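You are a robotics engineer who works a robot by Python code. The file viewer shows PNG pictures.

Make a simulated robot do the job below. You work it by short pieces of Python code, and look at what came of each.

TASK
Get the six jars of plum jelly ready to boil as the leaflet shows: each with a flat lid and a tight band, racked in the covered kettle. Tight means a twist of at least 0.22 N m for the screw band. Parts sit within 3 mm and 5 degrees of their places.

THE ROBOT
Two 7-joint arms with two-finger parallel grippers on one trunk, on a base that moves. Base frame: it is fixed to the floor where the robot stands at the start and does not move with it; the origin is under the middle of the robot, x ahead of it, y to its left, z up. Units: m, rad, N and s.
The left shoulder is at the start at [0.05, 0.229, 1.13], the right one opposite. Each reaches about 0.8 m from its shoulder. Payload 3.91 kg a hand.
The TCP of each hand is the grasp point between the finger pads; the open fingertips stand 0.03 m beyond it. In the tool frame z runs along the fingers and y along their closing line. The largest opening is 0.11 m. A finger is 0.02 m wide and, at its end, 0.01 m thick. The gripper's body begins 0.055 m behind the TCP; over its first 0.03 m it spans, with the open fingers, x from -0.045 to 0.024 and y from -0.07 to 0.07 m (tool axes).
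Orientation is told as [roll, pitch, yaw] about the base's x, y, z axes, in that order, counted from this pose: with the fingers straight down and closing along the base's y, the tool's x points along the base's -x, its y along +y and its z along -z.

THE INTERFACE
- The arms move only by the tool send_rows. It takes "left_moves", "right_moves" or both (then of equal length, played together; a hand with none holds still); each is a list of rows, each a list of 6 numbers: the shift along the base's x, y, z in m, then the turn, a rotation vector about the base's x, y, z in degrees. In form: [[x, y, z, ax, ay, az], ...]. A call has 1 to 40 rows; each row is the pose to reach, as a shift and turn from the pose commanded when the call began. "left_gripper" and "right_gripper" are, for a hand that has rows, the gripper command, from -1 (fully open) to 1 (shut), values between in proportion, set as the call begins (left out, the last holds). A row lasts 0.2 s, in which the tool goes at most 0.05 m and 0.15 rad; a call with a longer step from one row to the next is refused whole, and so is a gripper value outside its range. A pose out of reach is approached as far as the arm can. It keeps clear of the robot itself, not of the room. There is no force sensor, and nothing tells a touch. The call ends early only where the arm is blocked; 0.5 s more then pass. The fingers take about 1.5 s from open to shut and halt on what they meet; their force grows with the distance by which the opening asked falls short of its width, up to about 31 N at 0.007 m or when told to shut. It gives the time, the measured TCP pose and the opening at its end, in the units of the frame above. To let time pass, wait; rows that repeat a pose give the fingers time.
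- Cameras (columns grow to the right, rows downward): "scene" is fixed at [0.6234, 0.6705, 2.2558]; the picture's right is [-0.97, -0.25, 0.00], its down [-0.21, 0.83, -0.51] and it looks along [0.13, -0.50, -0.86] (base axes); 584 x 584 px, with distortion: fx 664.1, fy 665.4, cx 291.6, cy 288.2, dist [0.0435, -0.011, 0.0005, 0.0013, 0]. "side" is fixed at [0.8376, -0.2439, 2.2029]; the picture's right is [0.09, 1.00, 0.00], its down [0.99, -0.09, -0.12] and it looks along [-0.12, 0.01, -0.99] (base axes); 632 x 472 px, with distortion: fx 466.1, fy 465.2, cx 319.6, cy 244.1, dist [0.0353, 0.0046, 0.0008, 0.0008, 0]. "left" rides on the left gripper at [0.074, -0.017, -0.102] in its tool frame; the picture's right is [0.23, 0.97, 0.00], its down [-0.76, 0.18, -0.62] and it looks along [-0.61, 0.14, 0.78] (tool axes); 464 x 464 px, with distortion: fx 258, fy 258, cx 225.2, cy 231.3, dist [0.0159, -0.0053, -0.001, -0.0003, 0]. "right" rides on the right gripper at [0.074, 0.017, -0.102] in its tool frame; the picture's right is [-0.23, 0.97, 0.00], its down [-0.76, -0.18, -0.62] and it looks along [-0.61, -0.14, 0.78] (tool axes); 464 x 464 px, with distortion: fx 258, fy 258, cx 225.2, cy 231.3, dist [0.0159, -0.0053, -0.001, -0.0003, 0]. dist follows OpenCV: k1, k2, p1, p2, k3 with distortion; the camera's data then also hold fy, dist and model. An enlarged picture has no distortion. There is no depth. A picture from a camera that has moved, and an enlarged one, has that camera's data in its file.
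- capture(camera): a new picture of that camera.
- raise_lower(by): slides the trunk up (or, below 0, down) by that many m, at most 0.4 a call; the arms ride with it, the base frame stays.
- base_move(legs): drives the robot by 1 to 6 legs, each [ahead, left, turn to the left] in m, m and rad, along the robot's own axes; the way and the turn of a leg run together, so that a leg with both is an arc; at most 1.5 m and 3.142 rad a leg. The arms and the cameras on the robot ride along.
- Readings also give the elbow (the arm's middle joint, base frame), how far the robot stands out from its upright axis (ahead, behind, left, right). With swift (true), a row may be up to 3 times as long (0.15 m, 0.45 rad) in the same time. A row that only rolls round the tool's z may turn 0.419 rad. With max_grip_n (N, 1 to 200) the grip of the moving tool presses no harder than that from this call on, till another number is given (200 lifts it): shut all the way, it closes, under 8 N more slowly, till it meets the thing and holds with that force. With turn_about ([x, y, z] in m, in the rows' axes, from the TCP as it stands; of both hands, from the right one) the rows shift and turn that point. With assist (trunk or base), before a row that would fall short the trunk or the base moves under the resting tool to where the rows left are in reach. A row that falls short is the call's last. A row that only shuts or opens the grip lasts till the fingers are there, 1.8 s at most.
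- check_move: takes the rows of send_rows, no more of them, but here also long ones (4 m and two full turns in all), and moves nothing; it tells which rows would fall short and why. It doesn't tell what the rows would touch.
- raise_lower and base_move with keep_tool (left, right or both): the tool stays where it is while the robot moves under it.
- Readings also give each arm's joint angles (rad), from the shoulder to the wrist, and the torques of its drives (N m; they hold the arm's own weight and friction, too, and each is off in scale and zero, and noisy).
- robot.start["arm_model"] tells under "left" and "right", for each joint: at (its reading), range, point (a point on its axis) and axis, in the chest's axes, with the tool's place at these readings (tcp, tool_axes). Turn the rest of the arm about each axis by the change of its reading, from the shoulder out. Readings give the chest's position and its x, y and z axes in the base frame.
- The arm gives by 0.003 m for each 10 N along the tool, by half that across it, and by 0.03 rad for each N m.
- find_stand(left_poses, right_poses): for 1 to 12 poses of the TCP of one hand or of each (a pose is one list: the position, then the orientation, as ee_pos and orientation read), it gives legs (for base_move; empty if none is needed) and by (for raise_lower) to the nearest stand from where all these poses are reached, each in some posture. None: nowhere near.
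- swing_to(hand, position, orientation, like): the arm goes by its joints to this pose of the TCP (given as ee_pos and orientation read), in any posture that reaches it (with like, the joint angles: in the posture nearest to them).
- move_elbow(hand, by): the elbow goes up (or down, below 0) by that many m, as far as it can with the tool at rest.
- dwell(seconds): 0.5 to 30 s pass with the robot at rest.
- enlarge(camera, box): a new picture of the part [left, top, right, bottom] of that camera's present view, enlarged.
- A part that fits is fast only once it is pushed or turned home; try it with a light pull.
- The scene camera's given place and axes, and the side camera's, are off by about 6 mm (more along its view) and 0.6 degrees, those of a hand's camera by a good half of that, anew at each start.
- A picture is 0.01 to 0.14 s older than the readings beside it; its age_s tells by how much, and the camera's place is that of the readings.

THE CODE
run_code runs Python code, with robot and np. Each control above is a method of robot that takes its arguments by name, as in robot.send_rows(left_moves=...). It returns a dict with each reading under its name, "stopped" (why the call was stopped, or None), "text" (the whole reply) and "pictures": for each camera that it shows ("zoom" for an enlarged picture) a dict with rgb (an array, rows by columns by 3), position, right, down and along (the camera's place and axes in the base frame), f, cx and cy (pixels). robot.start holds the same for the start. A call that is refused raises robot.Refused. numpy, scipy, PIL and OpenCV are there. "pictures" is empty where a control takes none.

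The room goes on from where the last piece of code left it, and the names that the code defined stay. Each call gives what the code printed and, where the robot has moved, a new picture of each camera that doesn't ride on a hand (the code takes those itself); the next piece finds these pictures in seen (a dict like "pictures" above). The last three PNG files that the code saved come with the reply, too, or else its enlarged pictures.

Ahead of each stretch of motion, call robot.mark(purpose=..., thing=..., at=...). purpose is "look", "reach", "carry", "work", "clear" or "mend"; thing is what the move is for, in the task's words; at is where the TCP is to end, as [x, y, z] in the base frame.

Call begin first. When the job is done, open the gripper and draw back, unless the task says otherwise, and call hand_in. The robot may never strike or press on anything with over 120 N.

Request:
begin()

```text
The code runs in /workdir/runs/start0.
t: 0.0
left_ee_pos: [0.4711, 0.1014, 1.1071]
left_orientation: [-0.001, -0.001, 0.001]
left_width: 0.1102
left_joint angles: [2.04, 0.468, -1.702, 1.522, -1.157, 1.676, -2.089]
left_joint torques: [13.99, 0.41, 5.7, -1.99, 0.03, 0.07, 0.08]
left_elbow: [0.3062, 0.3492, 1.2558]
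right_ee_pos: [0.3658, -0.1963, 1.0998]
right_orientation: [-0.001, 0.001, 0.0]
right_width: 0.1099
right_joint angles: [1.735, 0.866, -1.21, 2.03, -1.241, 1.951, -1.895]
right_joint torques: [10.38, -0.63, 3.69, -1.14, 0.08, 0.01, 0.01]
right_elbow: [0.2617, -0.4545, 1.1724]
trunk travel left (down, up): [-0.35, 0.153]
robot x, y, heading: [-0.0023, 0.0025, 0.001]
stands out: [0.516, 0.295, 0.416, 0.52]
chest position: [-0.0001, -0.0004, 1.1296]
chest axes: [[1.0, 0.0, 0.0], [0.0, 1.0, 0.0], [0.0, 0.0, 1.0]]
at 0 s; pictures: scene, side
```

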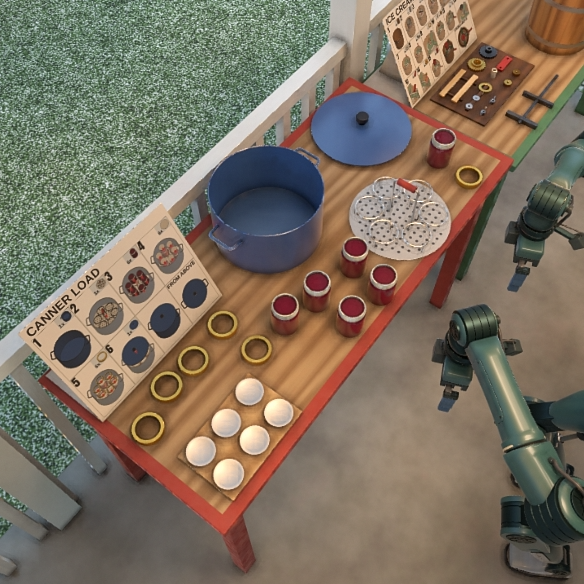

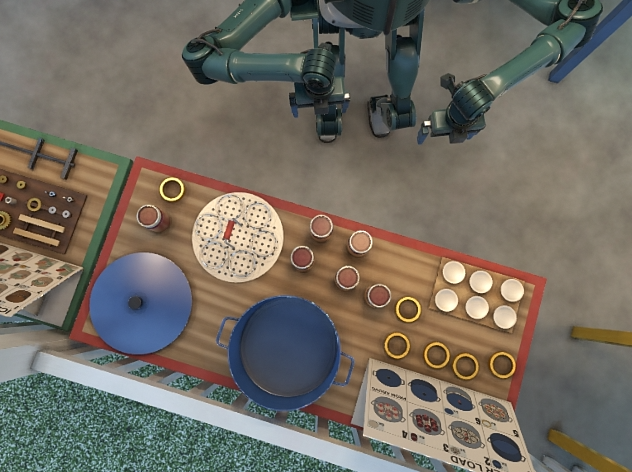

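```python
from PIL import Image
import json
print(robot.start.keys())
print(robot.start['arm_model'])
def save(p,name):
    Image.fromarray(p['rgb']).save(name)
r=robot.enlarge(camera='scene',box=[10,195,230,425])
print(r['text']); p=r['pictures']['zoom']; print(p['rgb'].shape,{k:v for k,v in p.items() if k!='rgb'}); save(p,'z1.png')
r=robot.enlarge(camera='side',box=[350,350,540,472]); save(r['pictures']['zoom'],'z2.png')
print({k:v for k,v in robot.start['pictures']['side'].items() if k!='rgb'})
```

```text
dict_keys(['stopped', 'text', 't', 'left_ee_pos', 'left_orientation', 'left_width', 'left_joint angles', 'left_joint torques', 'left_elbow', 'right_ee_pos', 'right_orientation', 'right_width', 'right_joint angles', 'right_joint torques', 'right_elbow', 'trunk travel left (down, up)', 'robot x, y, heading', 'stands out', 'chest position', 'chest axes', 'pictures', 'arm_model'])
{'left': {'at': [2.04046, 0.4674, -1.701, 1.5228, -1.15785, 1.67604, -2.08986], 'range': [[-1.15192, 2.96706], [-0.40143, 2.56563], [-2.56563, 2.56563], [0.03491, 2.51327], [-2.86234, 2.86234], [-2.00713, 2.00713], [-3.00197, 3.00197]], 'point': [[0.05, 0.1646, 0.0], [0.05, 0.229, 0.0], [0.124, 0.2709, 0.0376], [0.3059, 0.351, 0.127], [0.3689, 0.278, 0.1451], [0.4698, 0.1021, 0.1667], [0.4699, 0.102, 0.1117]], 'axis': [[0.0, -1.0, 0.0], [-0.4526, 0.0, 0.8917], [-0.7961, -0.4506, -0.404], [0.3966, 0.1159, -0.9107], [-0.4948, 0.8625, -0.1057], [0.8674, 0.4976, 0.0003], [-0.0006, 0.0004, 1.0]], 'slides': [False, False, False, False, False, False, False], 'tcp': [0.47, 0.102, -0.0233], 'tool_axes': [[-1.0, -0.0018, -0.0006], [-0.0018, 1.0, -0.0004], [0.0006, -0.0004, -1.0]]}, 'right': {'at': [1.73556, 0.86638, -1.20864, 2.02929, -1.24023, 1.95058, -1.8949], 'range': [[-1.15192, 2.96706], [-0.40143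, 2.56563], [-2.56563, 2.56563], [0.03491, 2.51327], [-2.86234, 2.86234], [-2.00713, 2.00713], [-3.00197, 3.00197]], 'point': [[0.05, -0.1646, 0.0], [0.05, -0.229, 0.0], [0.1094, -0.2999, 0.0099], [0.2609, -0.4531, 0.0422], [0.3065, -0.3769, 0.0839], [0.3668, -0.1973, 0.1596], [0.3668, -0.1973, 0.1046]], 'axis': [[0.0, -1.0, 0.0], [0.1639, 0.0, -0.9865], [0.6388, -0.762, 0.1062], [-0.4196, -0.2294, 0.8783], [0.2956, 0.8803, 0.3711], [-0.9479, 0.3184, -0.0002], [0.0004, 0.0004, -1.0]], 'slides': [False, False, False, False, False, False, False], 'tcp': [0.3668, -0.1973, -0.0304], 'tool_axes': [[-1.0, -0.0001, -0.0004], [-0.0001, 1.0, 0.0004], [0.0004, 0.0004, -1.0]]}}
2.55 times; it has an f, cx and cy of its own
(584, 584, 3) {'position': array([0.6234, 0.6705, 2.2558]), 'right': array([-0.9692, -0.2461,  0.    ]), 'down': array([-0.2114,  0.8323, -0.5124]), 'along': array([ 0.1261, -0.4966, -0.8588]), 'f': 1692.6, 'cx': 727.0, 'cy': 236.7, 'age_s': 0.04}
{'position': array([ 0.8376, -0.2439,  2.2029]), 'right': array([0.0944, 0.9955, 0.    ]), 'down': array([ 0.9883, -0.0937, -0.1204]), 'along': array([-0.1198,  0.0114, -0.9927]), 'f': 466.1, 'cx': 319.6, 'cy': 244.1, 'fy': 465.2, 'dist': array([0.0353, 0.0046, 0.0008, 0.0008, 0.    ]), 'model': 'radial', 'age_s': 0.052}
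at 0 s; pictures: z1.png, z2.png
```

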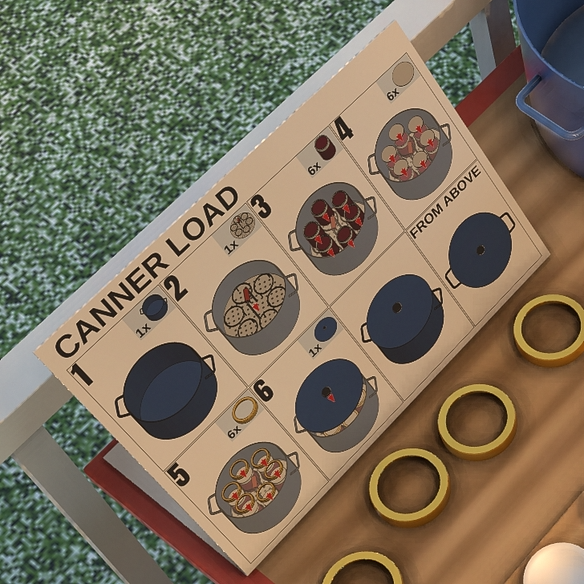

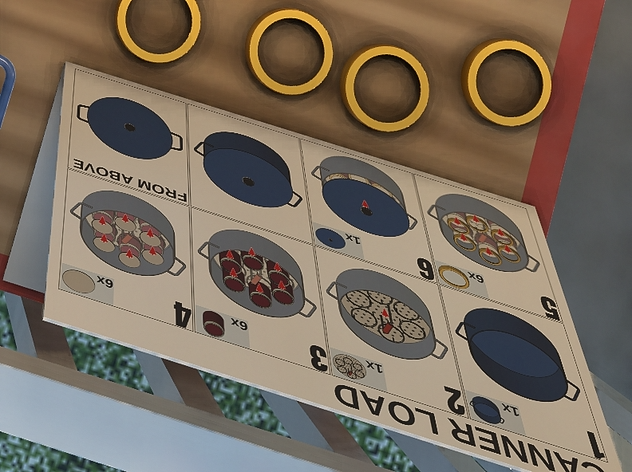

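```python
import cv2
def zoom(cam,box,name=None):
    r=robot.enlarge(camera=cam,box=box); p=r['pictures']['zoom']
    if name: save(p,name)
    return p
def rot(p,ang,name,scale=1.4):
    im=Image.fromarray(p['rgb']); im=im.resize((int(im.width*scale),int(im.height*scale)),Image.LANCZOS).rotate(ang,resample=Image.BICUBIC,expand=True); im.save(name)
rot(zoom('scene',[70,235,167,332]),-35,'z1.png')
rot(zoom('scene',[120,210,217,307]),-35,'z2.png')
rot(zoom('scene',[70,320,167,417]),-35,'z3.png')
```

```text
at 0 s; pictures: z1.png, z2.png, z3.png
```

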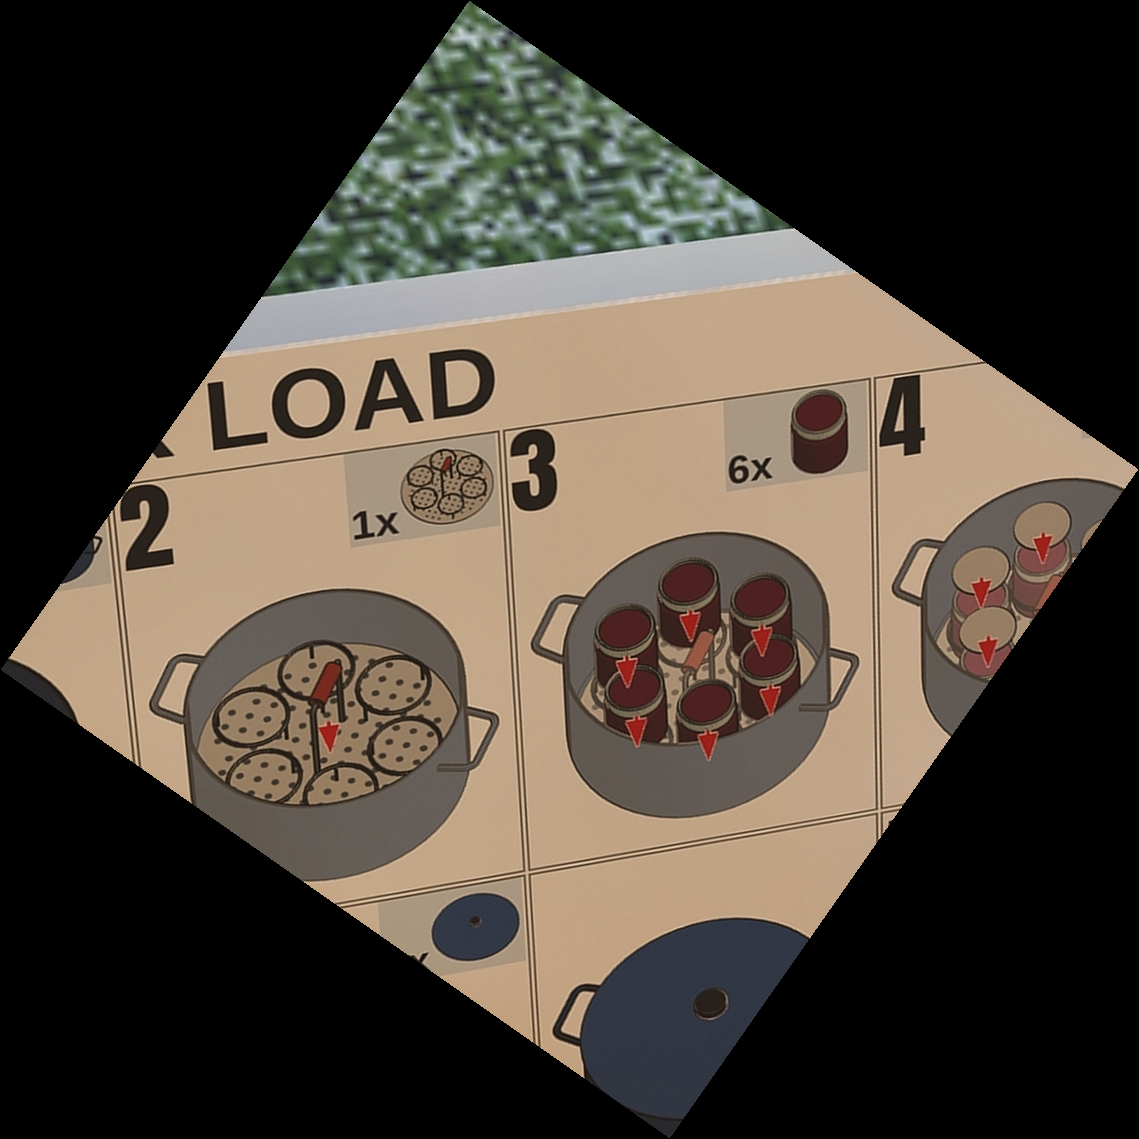

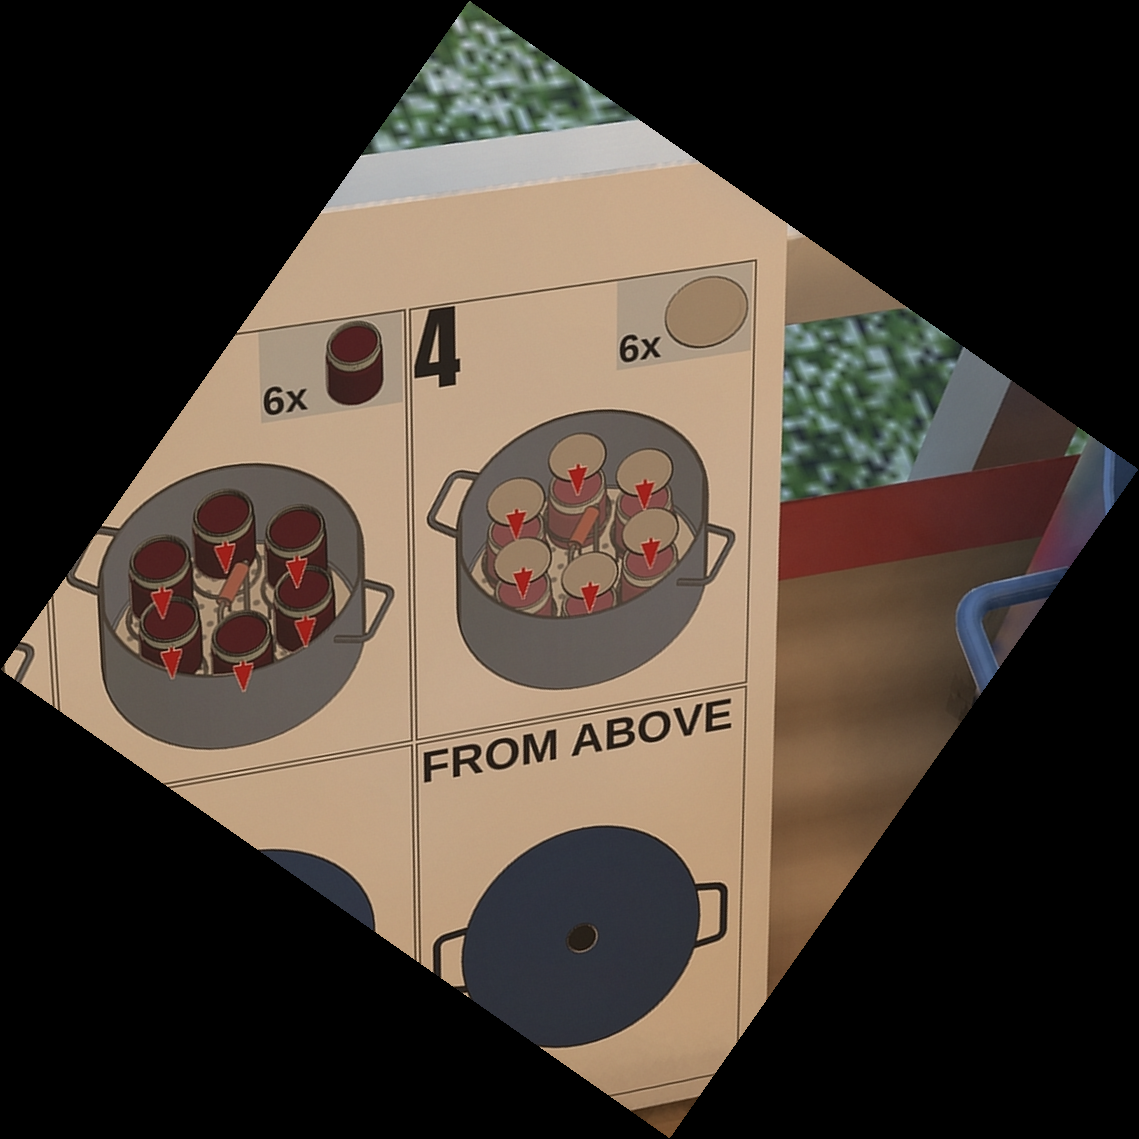

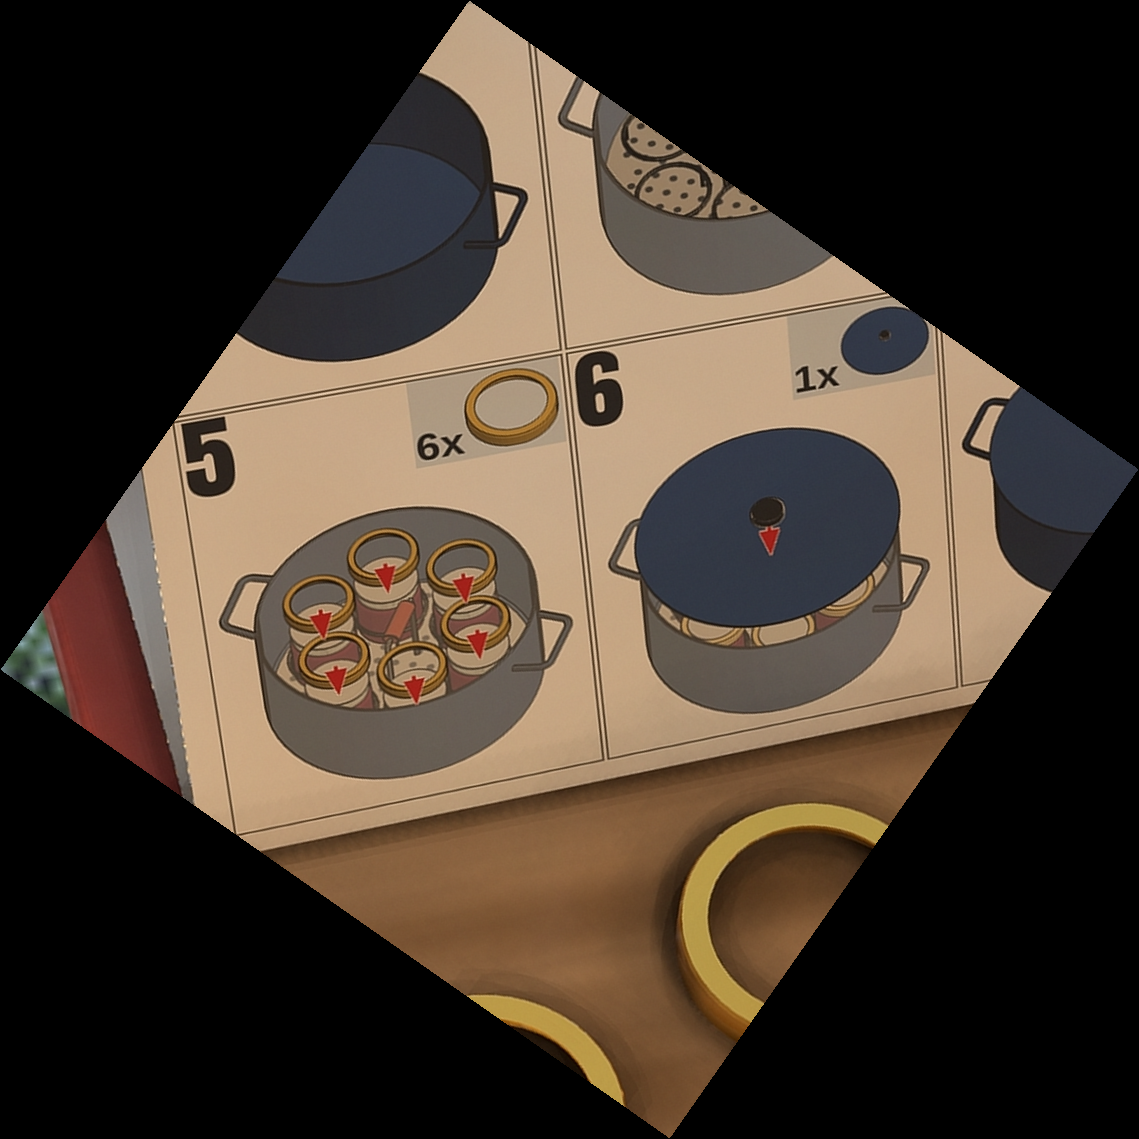

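```python
Z={}
Z['s_rack']=zoom('scene',[345,160,455,270],'z1.png')
Z['d_rack']=zoom('side',[170,185,305,286],'z2.png')
Z['s_jars']=zoom('scene',[262,220,402,360],'z3.png')
```

```text
at 0 s; pictures: z1.png, z2.png, z3.png
```

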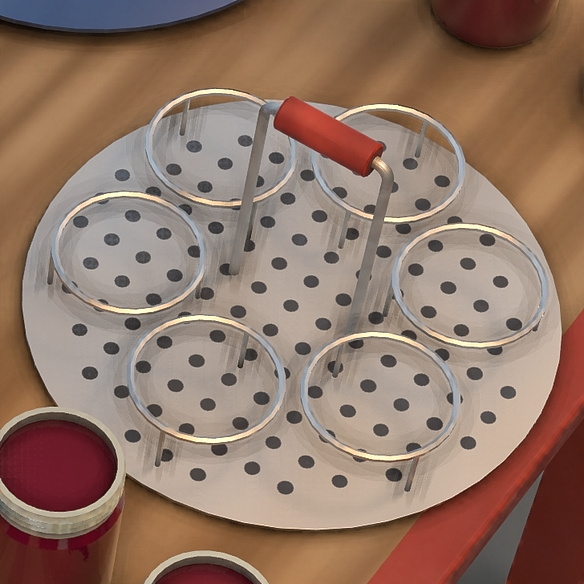

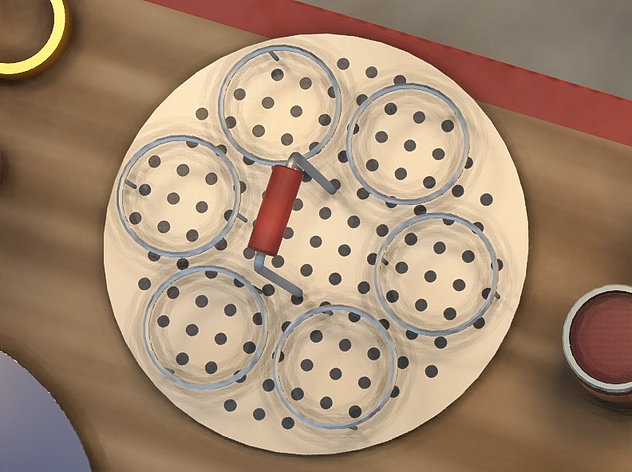

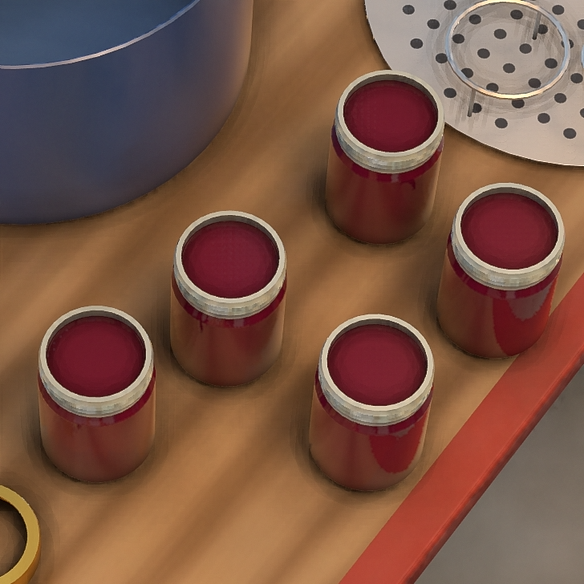

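```python
Z['s_lids']=zoom('scene',[175,368,305,498],'z1.png')
Z['d_lids']=zoom('side',[420,250,540,340],'z2.png')
Z['s_kettle']=zoom('scene',[195,135,335,275],'z3.png')
```

```text
at 0 s; pictures: z1.png, z2.png, z3.png
```

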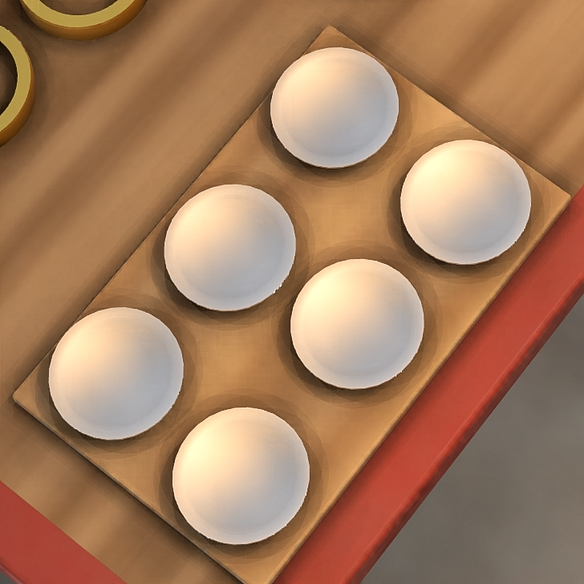

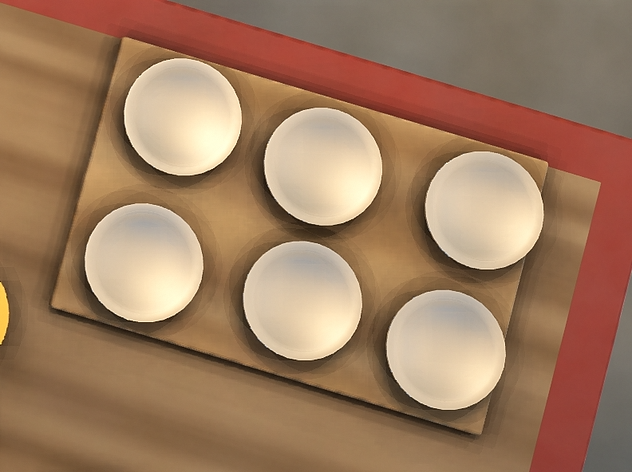

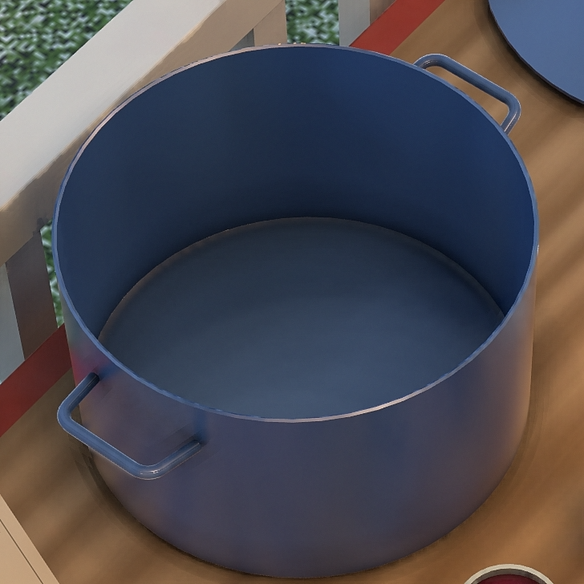

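```python
from scipy.optimize import least_squares
from scipy.spatial.transform import Rotation as Rot
np.set_printoptions(precision=4,suppress=True,linewidth=150)
def Rm(p):
    M=np.array([p['right'],p['down'],p['along']],float)
    U,S,V=np.linalg.svd(M); return U@V
def Kd(p):
    K=np.array([[p['f'],0,p['cx']],[0,p.get('fy',p['f']),p['cy']],[0,0,1.]]); d=np.array(p.get('dist',np.zeros(5)),float); return K,d
def proj(p,X):
    X=np.atleast_2d(np.array(X,float)); c=(X-p['position'])@Rm(p).T
    K,d=Kd(p); x=c[:,0]/c[:,2]; y=c[:,1]/c[:,2]; r2=x*x+y*y
    k=1+d[0]*r2+d[1]*r2*r2+d[4]*r2**3
    xd=x*k+2*d[2]*x*y+d[3]*(r2+2*x*x); yd=y*k+d[2]*(r2+2*y*y)+2*d[3]*x*y
    return np.c_[K[0,0]*xd+K[0,2],K[1,1]*yd+K[1,2]]
def ray(p,uv):
    uv=np.atleast_2d(np.array(uv,float)); K,d=Kd(p)
    n=cv2.undistortPoints(uv.reshape(-1,1,2),K,d).reshape(-1,2)
    v=np.c_[n,np.ones(len(n))]@Rm(p); return v/np.linalg.norm(v,axis=1,keepdims=True)
def onz(p,uv,z):
    v=ray(p,uv); t=(z-p['position'][2])/v[:,2]; o=p['position']+v*t[:,None]
    return o[0] if len(o)==1 else o
def tri(obs):
    A=np.zeros((3,3));b=np.zeros(3)
    for p,uv in obs:
        v=ray(p,uv)[0]; M=np.eye(3)-np.outer(v,v); A+=M; b+=M@p['position']
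    X=np.linalg.solve(A,b)
    e=[np.linalg.norm(np.cross(X-p['position'],ray(p,uv)[0])) for p,uv in obs]
    return X,np.array(e)
S0=robot.start['pictures']['scene'];D0=robot.start['pictures']['side']
for n,a,b in [('corner FL',(223,535),(546,279)),('corner FR',(513,160),(135,157)),('jar1',(285,306),(379,295)),('jar2',(317,283),(347,277)),('jar3',(352,307),(360,241)),('jar4',(383,275),(321,225)),('jar5',(355,248),(301,257)),('jar6',(443,138),(149,215)),
 ('b1',(148,425),(503,364)),('b2',(166,385),(466,366)),('b3',(193,358),(437,354)),('b4',(223,323),(397,345)),('b5',(256,348),(408,309)),('b6',(469,175),(172,188)),('knob',(362,117),(135,303))]:
    print(n,*tri([(S0,a),(D0,b)]))
for a,b in [((335,107),(144,262)),((465,201),(183,117)),((230,247),(302,300)),((357,323),(323,166)),((116,373),(446,349)),((241,475),(484,210))]:
    print('lid',*tri([(Z['s_lids'],a),(Z['d_lids'],b)]))
for a,b in [((329,26),(52,307)),((571,196),(123,38)),((13,399),(481,433))]:
    print('board',*tri([(Z['s_lids'],a),(Z['d_lids'],b)]))
for a,b in [((280,110),(263,252)),((375,160),(288,168)),((232,272),(298,293)),((129,252),(335,367)),((207,379),(436,274)),((381,397),(407,144)),((470,286),(279,105)),((389,163),(178,196)),((221,148),(206,328))]:
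    print('rack',*tri([(Z['s_rack'],a),(Z['d_rack'],b)]))
```

```text
corner FL [0.8335 0.4399 0.7843] [0.0025 0.0025]
corner FR [ 0.3212 -0.7909  0.7458] [0.004 0.004]
jar1 [ 0.8336 -0.076   0.8741] [0.0043 0.0043]
jar2 [ 0.7745 -0.1605  0.8684] [0.004 0.004]
jar3 [ 0.6766 -0.1128  0.874 ] [0.0026 0.0026]
jar4 [ 0.6204 -0.2198  0.8736] [0.0018 0.0018]
jar5 [ 0.7049 -0.2863  0.8655] [0.0036 0.0036]
jar6 [ 0.5398 -0.7164  0.8594] [0.0034 0.0034]
b1 [1.0629 0.2634 0.8172] [0.0039 0.0039]
b2 [1.0601 0.1601 0.8079] [0.0046 0.0046]
b3 [1.0194 0.0806 0.8113] [0.0037 0.0037]
b4 [ 0.9824 -0.0309  0.8019] [0.0057 0.0057]
b5 [0.883  0.0143 0.8014] [0.004 0.004]
b6 [ 0.4445 -0.6681  0.7838] [0.0036 0.0036]
knob [ 0.7852 -0.7873  0.8129] [0.0074 0.0074]
lid [0.866  0.1288 0.8105] [0.0045 0.0045]
lid [0.7874 0.1614 0.8106] [0.0039 0.0039]
lid [0.8958 0.2143 0.812 ] [0.0042 0.0042]
lid [0.8227 0.2363 0.8122] [0.0037 0.0037]
lid [0.9305 0.2902 0.8143] [0.004 0.004]
lid [0.856  0.3228 0.8139] [0.0036 0.0036]
board [0.886  0.0783 0.7909] [0.0054 0.0054]
board [0.7378 0.1385 0.7907] [0.0043 0.0043]
board [0.98   0.3103 0.7958] [0.0043 0.0043]
rack [ 0.6379 -0.4883  0.9113] [0.0047 0.0047]
rack [ 0.588  -0.4701  0.9095] [0.0048 0.0048]
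rack [ 0.6457 -0.4934  0.7727] [0.0055 0.0055]
rack [ 0.6995 -0.4676  0.8051] [0.006 0.006]
rack [ 0.646  -0.3978  0.8058] [0.0056 0.0056]
rack [ 0.559  -0.4101  0.8034] [0.0052 0.0052]
rack [ 0.5251 -0.4918  0.8015] [0.005 0.005]
rack [ 0.5782 -0.5621  0.8005] [0.0057 0.0057]
rack [ 0.6659 -0.5495  0.8016] [0.0062 0.0062]
at 0 s; pictures: none, as the robot has not moved
```

```python
L0=robot.capture(camera='left')['pictures']['left'];R0=robot.capture(camera='right')['pictures']['right']
print({k:v for k,v in L0.items() if k!='rgb'})
Image.fromarray(np.hstack([L0['rgb'],R0['rgb']])).save('z1.png')
Z['d_robot']=zoom('side',[270,0,510,180],'z2.png')
Z['s_robot']=zoom('scene',[404,290,584,470],'z3.png')
```

```text
{'position': array([0.3956, 0.0845, 1.2083]), 'right': array([-0.2275,  0.9737,  0.0008]), 'down': array([0.7606, 0.1772, 0.6245]), 'along': array([ 0.608 ,  0.1427, -0.7811]), 'f': 258.0, 'cx': 225.2, 'cy': 231.3, 'fy': 258.0, 'dist': array([ 0.0159, -0.0053, -0.001 , -0.0003,  0.    ]), 'model': 'radial', 'age_s': 0.027}
at 0 s; pictures: z1.png, z2.png, z3.png
```

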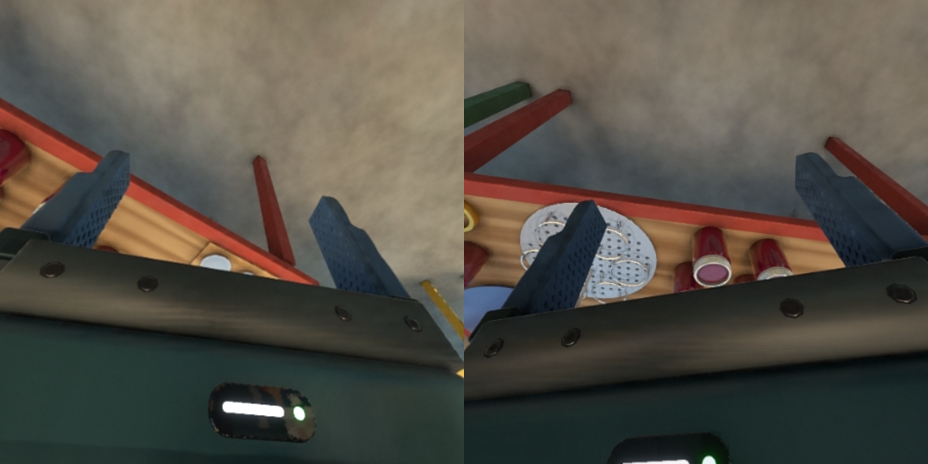

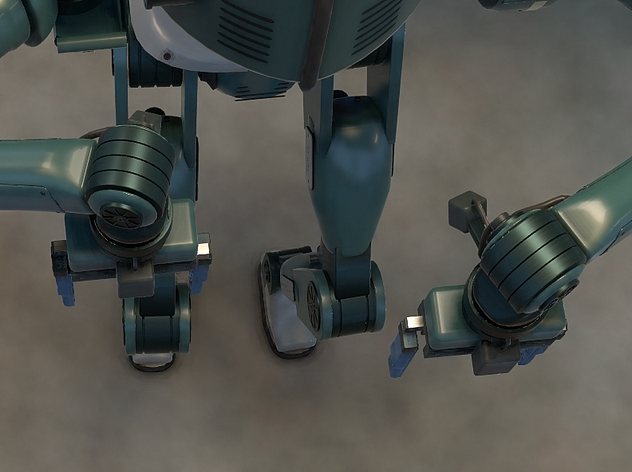

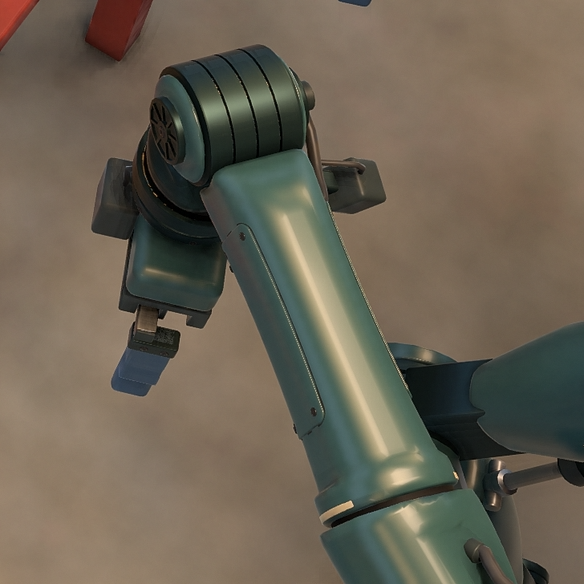

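```python
from scipy.ndimage import map_coordinates, gaussian_filter
def zoom_at(cam,P,X,half,name=None):
    # enlarged view round 3D point X, half size in m
    uv=proj(P,X)[0]; d=np.linalg.norm(np.array(X)-P['position']); h=half*P['f']/d
    H,W=P['rgb'].shape[:2]
    hx=max(h*W/H,W/12); hy=max(h,H/12)
    l=min(max(uv[0]-hx,0),W-2*hx); t=min(max(uv[1]-hy,0),H-2*hy)
    return zoom(cam,[int(l),int(t),int(l+2*hx),int(t+2*hy)],name)
def circ(c,r,n=90,a0=0,a1=360):
    a=np.radians(np.linspace(a0,a1,n,endpoint=False)); return np.c_[c[0]+r*np.cos(a),c[1]+r*np.sin(a),np.full(n,c[2])]
def draw(p,items,name=None,s=2,crop=None):
    im=cv2.resize(p['rgb'],None,fx=s,fy=s,interpolation=cv2.INTER_CUBIC).copy()
    cols=[(0,255,0),(255,0,255),(0,255,255),(255,255,0),(255,80,0),(255,255,255)]
    for i,X in enumerate(items):
        for u in proj(p,X):
            if np.all(np.abs(u)<5000): cv2.circle(im,(int(round((u[0]+.5)*s-.5)),int(round((u[1]+.5)*s-.5))),1,cols[i%6],-1)
    if crop: im=im[crop[1]*s:crop[3]*s,crop[0]*s:crop[2]*s]
    if name: Image.fromarray(im).save(name)
    return im
Z['d_kettle']=zoom('side',[200,285,370,412],'z1.png')
Z['d_cover']=zoom('side',[70,245,220,357],'z2.png')
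Z['s_cover']=zoom('scene',[305,75,417,187],'z3.png')
```

```text
at 0 s; pictures: z1.png, z2.png, z3.png
```

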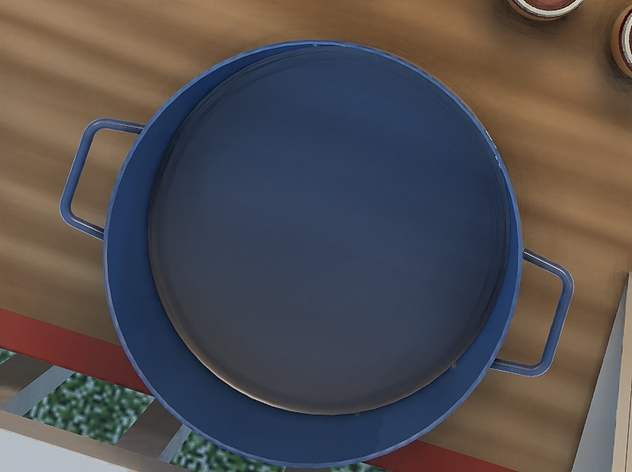

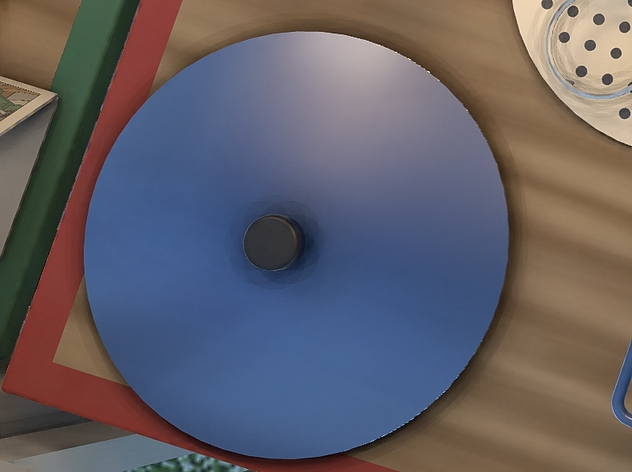

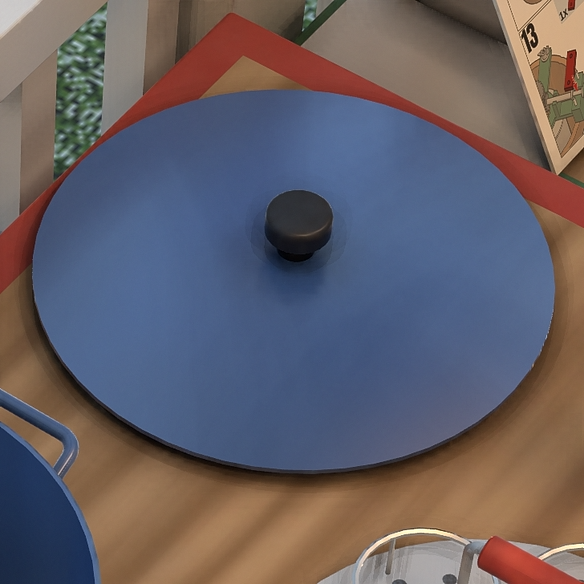

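```python
Z['d_jars']=zoom('side',[280,208,415,309],'z1.png')
Z['d_bands']=zoom('side',[378,285,522,393],'z2.png')
Z['s_bands']=zoom('scene',[125,300,280,455],'z3.png')
```

```text
at 0 s; pictures: z1.png, z2.png, z3.png
```

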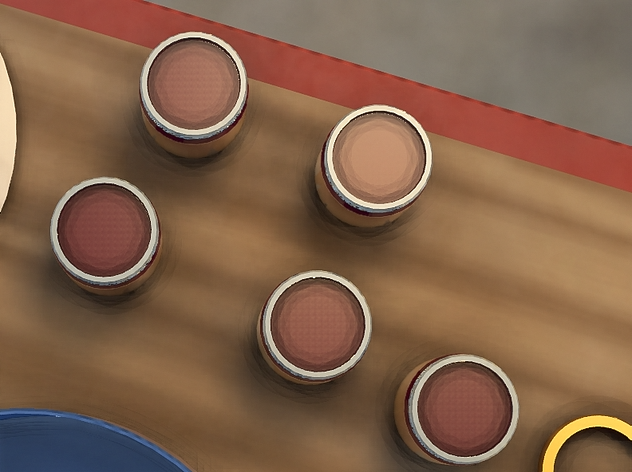

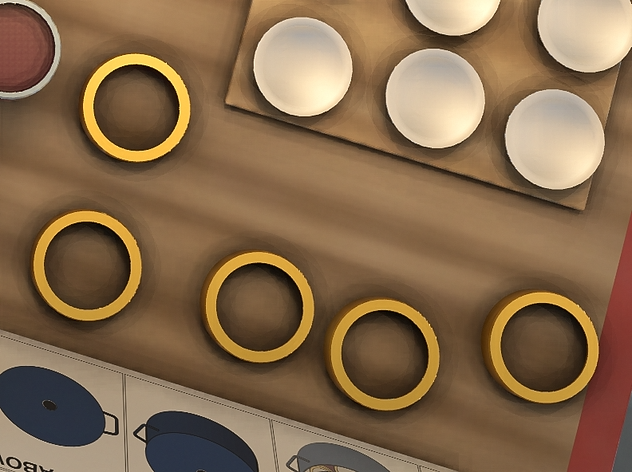

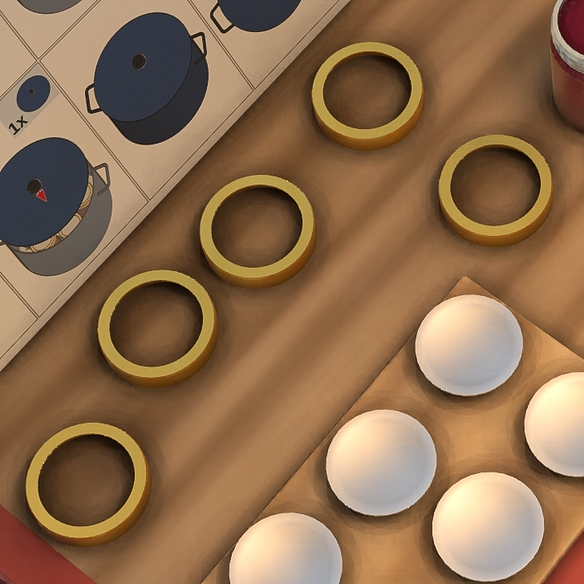

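```python
def edges(p,c,r,w=5,n=120,a0=0,a1=360,sign=0,chan=None,sig=0.8,minmag=3):
    # edge points near circle; sign=+1: brighter outside, -1: darker outside
    im=p['rgb'].astype(float)
    if chan is not None: im=(im@np.array(chan,float))[...,None]
    im=gaussian_filter(im,(sig,sig,0))
    U=proj(p,circ(c,r,n,a0,a1)); U2=proj(p,circ(c,r*1.01,n,a0,a1))
    T=proj(p,circ(c,r,n,a0+.2,a1+.2))-U; N=np.c_[T[:,1],-T[:,0]]; N/=np.linalg.norm(N,axis=1,keepdims=True)
    N*=np.sign(np.sum(N*(U2-U),1))[:,None]
    s=np.arange(-w,w+.01,.25); out=[]; H,W=im.shape[:2]
    for u,nn in zip(U,N):
        P=u+s[:,None]*nn
        if P.min()<1 or P[:,0].max()>W-2 or P[:,1].max()>H-2: continue
        v=np.stack([map_coordinates(im[...,k],[P[:,1],P[:,0]],order=1) for k in range(im.shape[2])],1)
        g=(v[4:]-v[:-4])
        m=np.linalg.norm(g,axis=1) if sign==0 else sign*g.mean(1)
        i=np.argmax(m)
        if i<2 or i>len(m)-3 or m[i]<minmag: continue
        j=np.arange(max(i-4,0),min(i+5,len(m))); ww=np.clip(m[j]-0.6*m[i],0,None)
        out.append(u+nn*(s[2:-2][j]@ww/ww.sum()))
    return np.array(out).reshape(-1,2)
def fitz(p,E,z,c0,r0,fixr=False,fs=0.0003):
    X=onz(p,E,z)[:,:2]
    f=lambda q:np.linalg.norm(X-q[:2],axis=1)-(r0 if fixr else q[2])
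    q=least_squares(f,[c0[0],c0[1],r0],loss='cauchy',f_scale=fs).x; res=f(q)
    return np.array([q[0],q[1],z]),q[2],np.abs(res)<3*fs,res
def findc(p,uv,z,r,ws=(7,3),fixr=False,**k):
    c=onz(p,uv,z) if len(uv)==2 else np.array(uv,float)
    for w in ws:
        E=edges(p,c,r,w=w,**k); c,r,ok,res=fitz(p,E,z,c,r,fixr)
    return c,r,E[ok],(ok.mean(),res[ok].std())
Z['s_j6']=zoom('scene',[405,110,502,207]); Z['d_j6']=zoom('side',[110,165,215,244])
def z2(P,p,uv): # picture P px -> zoom p px
    return proj(p,P['position']+ray(P,uv)[0])[0]
OBS=[] # name, class, cam, pic, edge pts
def add(name,cls,cam,p,uv,z,r,**k):
    c,r,E,q=findc(p,uv,z,r,**k); OBS.append((name,cls,cam,p,E,c,r)); print(name,cam,c,round(r,4),len(E),np.round(q,4))
for i,(a,b) in enumerate([((335,107),(144,262)),((465,201),(183,117)),((230,247),(302,300)),((357,323),(323,166)),((116,373),(446,349)),((241,475),(484,210))]):
    add(f'lid{i}','lid','s',Z['s_lids'],a,0.812,0.0335,sign=-1,chan=[0,0,1]); add(f'lid{i}','lid','d',Z['d_lids'],b,0.812,0.0335,sign=-1,chan=[0,0,1])
for i,(a,b) in enumerate([((96,353),(465,408)),((230,257),(318,324)),((378,363),(380,157)),((508,228),(194,85)),((390,114),(105,229))]):
    add(f'jar{i}','jar_in','s',Z['s_jars'],a,0.87,0.0285,sign=1,chan=[0,1,1]); add(f'jar{i}','jar_in','d',Z['d_jars'],b,0.87,0.0285,sign=1,chan=[0,1,1])
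add('jar5','jar_in','s',Z['s_j6'],z2(S0,Z['s_j6'],(443,137)),0.86,0.0285,sign=1,chan=[0,1,1],ws=(10,5,3)); add('jar5','jar_in','d',Z['d_j6'],z2(D0,Z['d_j6'],(149,215)),0.86,0.0285,sign=1,chan=[0,1,1],ws=(10,5,3))
for i,(a,b) in enumerate([((87,479),(544,345)),((157,322),(385,353)),((258,225),(260,305)),((367,90),(87,264)),((496,183),(135,107))]):
    add(f'band{i}','band_in','s',Z['s_bands'],a,0.805,0.029,sign=1,chan=[1,1,0]); add(f'band{i}','band_in','d',Z['d_bands'],b,0.805,0.029,sign=1,chan=[1,1,0])
add('band5','band_in','s',Z['s_j6'],z2(S0,Z['s_j6'],(469,175)),0.785,0.029,sign=1,chan=[1,1,0],ws=(10,5,3)); add('band5','band_in','d',Z['d_j6'],z2(D0,Z['d_j6'],(172,188)),0.785,0.029,sign=1,chan=[1,1,0],ws=(10,5,3))
```

```text
lid0 s [0.8619 0.1283 0.812 ] 0.0331 120 [1.     0.0001]
lid0 d [0.8705 0.1291 0.812 ] 0.0334 120 [1.     0.0001]
lid1 s [0.7833 0.161  0.812 ] 0.0331 120 [1.     0.0001]
lid1 d [0.7909 0.1615 0.812 ] 0.0334 120 [1.     0.0001]
lid2 s [0.892  0.2133 0.812 ] 0.0331 120 [1.     0.0001]
lid2 d [0.9    0.2153 0.812 ] 0.0334 120 [1.     0.0001]
lid3 s [0.8192 0.2354 0.812 ] 0.0331 120 [1.     0.0001]
lid3 d [0.8263 0.2371 0.812 ] 0.0334 120 [1.     0.0001]
lid4 s [0.9272 0.2886 0.812 ] 0.0331 120 [1.     0.0001]
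lid4 d [0.9347 0.2918 0.812 ] 0.0334 120 [1.     0.0001]
lid5 s [0.853  0.3216 0.812 ] 0.0331 120 [1.     0.0001]
lid5 d [0.8595 0.3245 0.812 ] 0.0334 120 [1.     0.0001]
jar0 s [ 0.8313 -0.0826  0.87  ] 0.0286 120 [1.     0.0001]
jar0 d [ 0.839  -0.0738  0.87  ] 0.029 120 [1.     0.0001]
jar1 s [ 0.7714 -0.165   0.87  ] 0.0286 120 [1.     0.0001]
jar1 d [ 0.7794 -0.1578  0.87  ] 0.029 120 [1.     0.0001]
jar2 s [ 0.6738 -0.1168  0.87  ] 0.0286 120 [1.     0.0001]
jar2 d [ 0.6804 -0.1094  0.87  ] 0.029 120 [1.     0.0001]
jar3 s [ 0.6165 -0.2246  0.87  ] 0.0286 120 [1.     0.0001]
jar3 d [ 0.6238 -0.219   0.87  ] 0.029 120 [1.     0.0001]
jar4 s [ 0.7006 -0.2878  0.87  ] 0.0286 120 [1.     0.0001]
jar4 d [ 0.7093 -0.2826  0.87  ] 0.029 120 [1.     0.0001]
jar5 s [ 0.534 -0.724  0.86 ] 0.0288 120 [1.     0.0001]
jar5 d [ 0.5444 -0.7192  0.86  ] 0.0292 120 [1.     0.0001]
band0 s [1.0615 0.2651 0.805 ] 0.0288 120 [1.     0.0001]
band0 d [1.071  0.2679 0.805 ] 0.0291 120 [1. 0.]
band1 s [1.055  0.1598 0.805 ] 0.0288 120 [1.     0.0001]
band1 d [1.0657 0.1612 0.805 ] 0.0291 120 [1.     0.0001]
band2 s [1.0156 0.0816 0.805 ] 0.0288 120 [1.     0.0001]
band2 d [1.0268 0.0818 0.805 ] 0.0291 120 [1.     0.0001]
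band3 s [ 0.9768 -0.0285  0.805 ] 0.0287 120 [1.     0.0001]
band3 d [ 0.9889 -0.0301  0.805 ] 0.0291 120 [1.     0.0001]
band4 s [0.8769 0.0168 0.805 ] 0.0288 120 [1.     0.0001]
band4 d [0.8875 0.015  0.805 ] 0.0291 120 [1.     0.0001]
band5 s [ 0.4403 -0.6676  0.785 ] 0.0292 120 [1.     0.0001]
band5 d [ 0.4517 -0.6678  0.785 ] 0.0294 120 [1.     0.0001]
at 0 s; pictures: 023_zoom.png, 024_zoom.png
```

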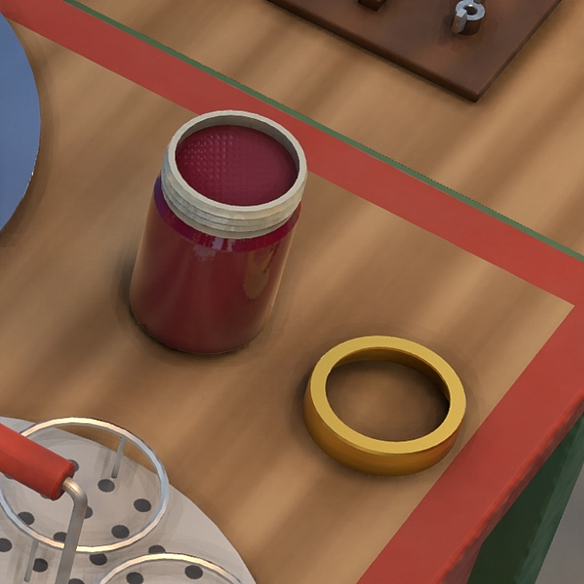

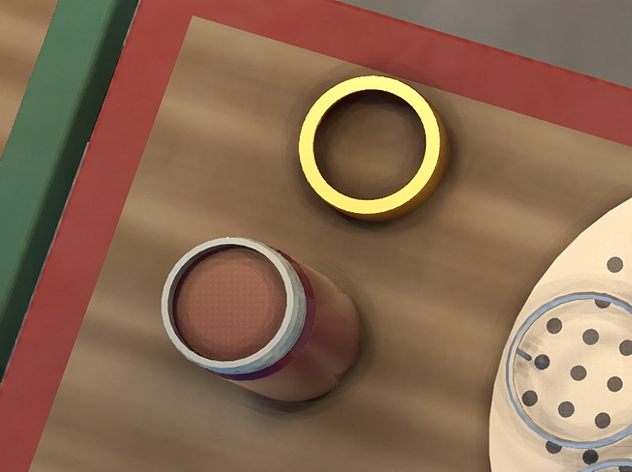

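```python
def c3(p,pts,z):
    X=onz(p,pts,z)[:,:2]; A=np.c_[2*X,np.ones(len(X))]; q=np.linalg.lstsq(A,(X**2).sum(1),rcond=None)[0]
    return np.array([q[0],q[1],z]),np.sqrt(q[2]+q[0]**2+q[1]**2)
for nm,cam,p,pts,z in [('kettle','s',Z['s_kettle'],[(52,250),(290,43),(540,225),(300,422),(130,378),(120,103)],0.96),('kettle','d',Z['d_kettle'],[(103,254),(313,40),(523,254),(313,468)],0.96),
  ('rack','s',Z['s_rack'],[(22,290),(300,529),(562,330),(110,157)],0.775),('rack','d',Z['d_rack'],[(103,244),(315,34),(528,244),(315,455)],0.775),
  ('cover','s',Z['s_cover'],[(33,270),(280,90),(555,285),(300,470)],0.78),('cover','d',Z['d_cover'],[(84,245),(297,31),(509,245),(297,459)],0.78)]:
    c,r=c3(p,pts,z); add(nm,nm,cam,p,c,z,r,ws=(3,2))
def corr(p,q):
    # camera with corrected pose: q = dpos(3), rotvec(3) in base frame
    o=dict(p); R=Rot.from_rotvec(q[3:6]).as_matrix(); M=Rm(p)@R.T
    o['position']=p['position']+q[:3]; o['right'],o['down'],o['along']=M; return o
def BA(OBS,extra=None):
    names=sorted({o[0] for o in OBS}); cls=sorted({o[1] for o in OBS})
    x0=[0.]*12
    for n in names: x0+=list([o for o in OBS if o[0]==n][0][5][:2])
    for c in cls: o=[o for o in OBS if o[1]==c][0]; x0+=[o[5][2],o[6]]
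    def un(x): return {'s':x[:6],'d':x[6:12]},{n:x[12+2*i:14+2*i] for i,n in enumerate(names)},{c:x[12+2*len(names)+2*i:14+2*len(names)+2*i] for i,c in enumerate(cls)}
    def f(x):
        Q,C,K=un(x); r=[x[0:3]/0.005,x[3:6]/0.007,x[6:9]/0.005,x[9:12]/0.007]
        for n,c,cam,p,E,_,_ in OBS:
            X=onz(corr(p,Q[cam]),E[::3],K[c][0])[:,:2]; r.append((np.linalg.norm(X-C[n],axis=1)-K[c][1])/0.0004)
        if extra: r.append(extra(Q,C,K))
        return np.concatenate(r)
    s=least_squares(f,np.array(x0),x_scale=0.01); return un(s.x)+(s,)
Q,C,K,s=BA(OBS); print(Q,np.std(s.fun)); print(K); 
for n in C: print(n,C[n])
cov=np.linalg.inv(s.jac.T@s.jac); print(np.sqrt(np.diag(cov))[:14],np.sqrt(np.diag(cov))[-12:])
```

```text
kettle s [ 0.9463 -0.3426  0.96  ] 0.1447 91 [0.9785 0.0004]
kettle d [ 0.9615 -0.3488  0.96  ] 0.1472 104 [1.     0.0002]
rack s [ 0.6058 -0.4777  0.775 ] 0.138 35 [0.9722 0.0004]
rack d [ 0.6182 -0.4775  0.775 ] 0.1406 120 [1.     0.0001]
cover s [ 0.7755 -0.7809  0.78  ] 0.15 94 [1.     0.0004]
cover d [ 0.7916 -0.7812  0.78  ] 0.1522 120 [1.     0.0002]
{'s': array([-0.0005, -0.0052,  0.0024, -0.0064, -0.0079,  0.0038]), 'd': array([ 0.0005,  0.0052, -0.0024, -0.0019,  0.0013, -0.0069])} 0.3348878625169491
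{'band_in': array([0.8322, 0.0285]), 'cover': array([0.8284, 0.147 ]), 'jar_in': array([0.9133, 0.028 ]), 'kettle': array([0.9841, 0.144 ]), 'lid': array([0.8411, 0.0326]), 'rack': array([0.8181, 0.136 ])}
band0 [1.0681 0.2576]
band1 [1.0622 0.1534]
band2 [1.0237 0.076 ]
band3 [ 0.9859 -0.0331]
band4 [0.8869 0.0117]
band5 [ 0.4608 -0.6483]
cover [ 0.7885 -0.7596]
jar0 [ 0.839  -0.0769]
jar1 [ 0.7809 -0.1576]
jar2 [ 0.6856 -0.1103]
jar3 [ 0.6301 -0.2157]
jar4 [ 0.7123 -0.2777]
jar5 [ 0.552  -0.6953]
kettle [ 0.957  -0.3446]
lid0 [0.871  0.1229]
lid1 [0.7935 0.1551]
lid2 [0.9004 0.2068]
lid3 [0.8285 0.2285]
lid4 [0.9348 0.2812]
lid5 [0.8615 0.3136]
rack [ 0.6221 -0.4662]
[0.0041 0.0049 0.0036 0.0005 0.0005 0.0042 0.0041 0.0049 0.0036 0.0007 0.0008 0.0042 0.0045 0.0039] [0.0112 0.0002 0.0113 0.0011 0.0106 0.0002 0.0101 0.0011 0.0112 0.0002 0.0113 0.001 ]
at 0 s; pictures: none, as the robot has not moved
```

```python
Z['r0']=zoom('right',[40,180,340,330],'z1.png')
Z['r0b']=zoom('right',[205,215,335,305],'z2.png')
Z['l0']=zoom('left',[180,225,258,303],'z3.png')
print(Z['r0']['rgb'].shape,Z['r0b']['rgb'].shape)
for n in ['jar2','jar3']: print(n,proj(Z['r0b'],[*C[n],K['jar_in'][0]]),proj(Z['r0b'],[*C[n],0.875]))
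for n in ['lid1','lid3','lid5']: print(n,proj(Z['l0'],[*C[n],K['lid'][0]]))
```

```text
(464, 464, 3) (464, 464, 3)
jar2 [[390.5065 349.1622]] [[370.8257 290.1514]]
jar3 [[159.8679 308.79  ]] [[154.2461 250.0146]]
lid1 [[205.5491 282.0293]]
lid3 [[380.083  375.2419]]
lid5 [[566.0938 459.4346]]
at 0 s; pictures: z1.png, z2.png, z3.png
```

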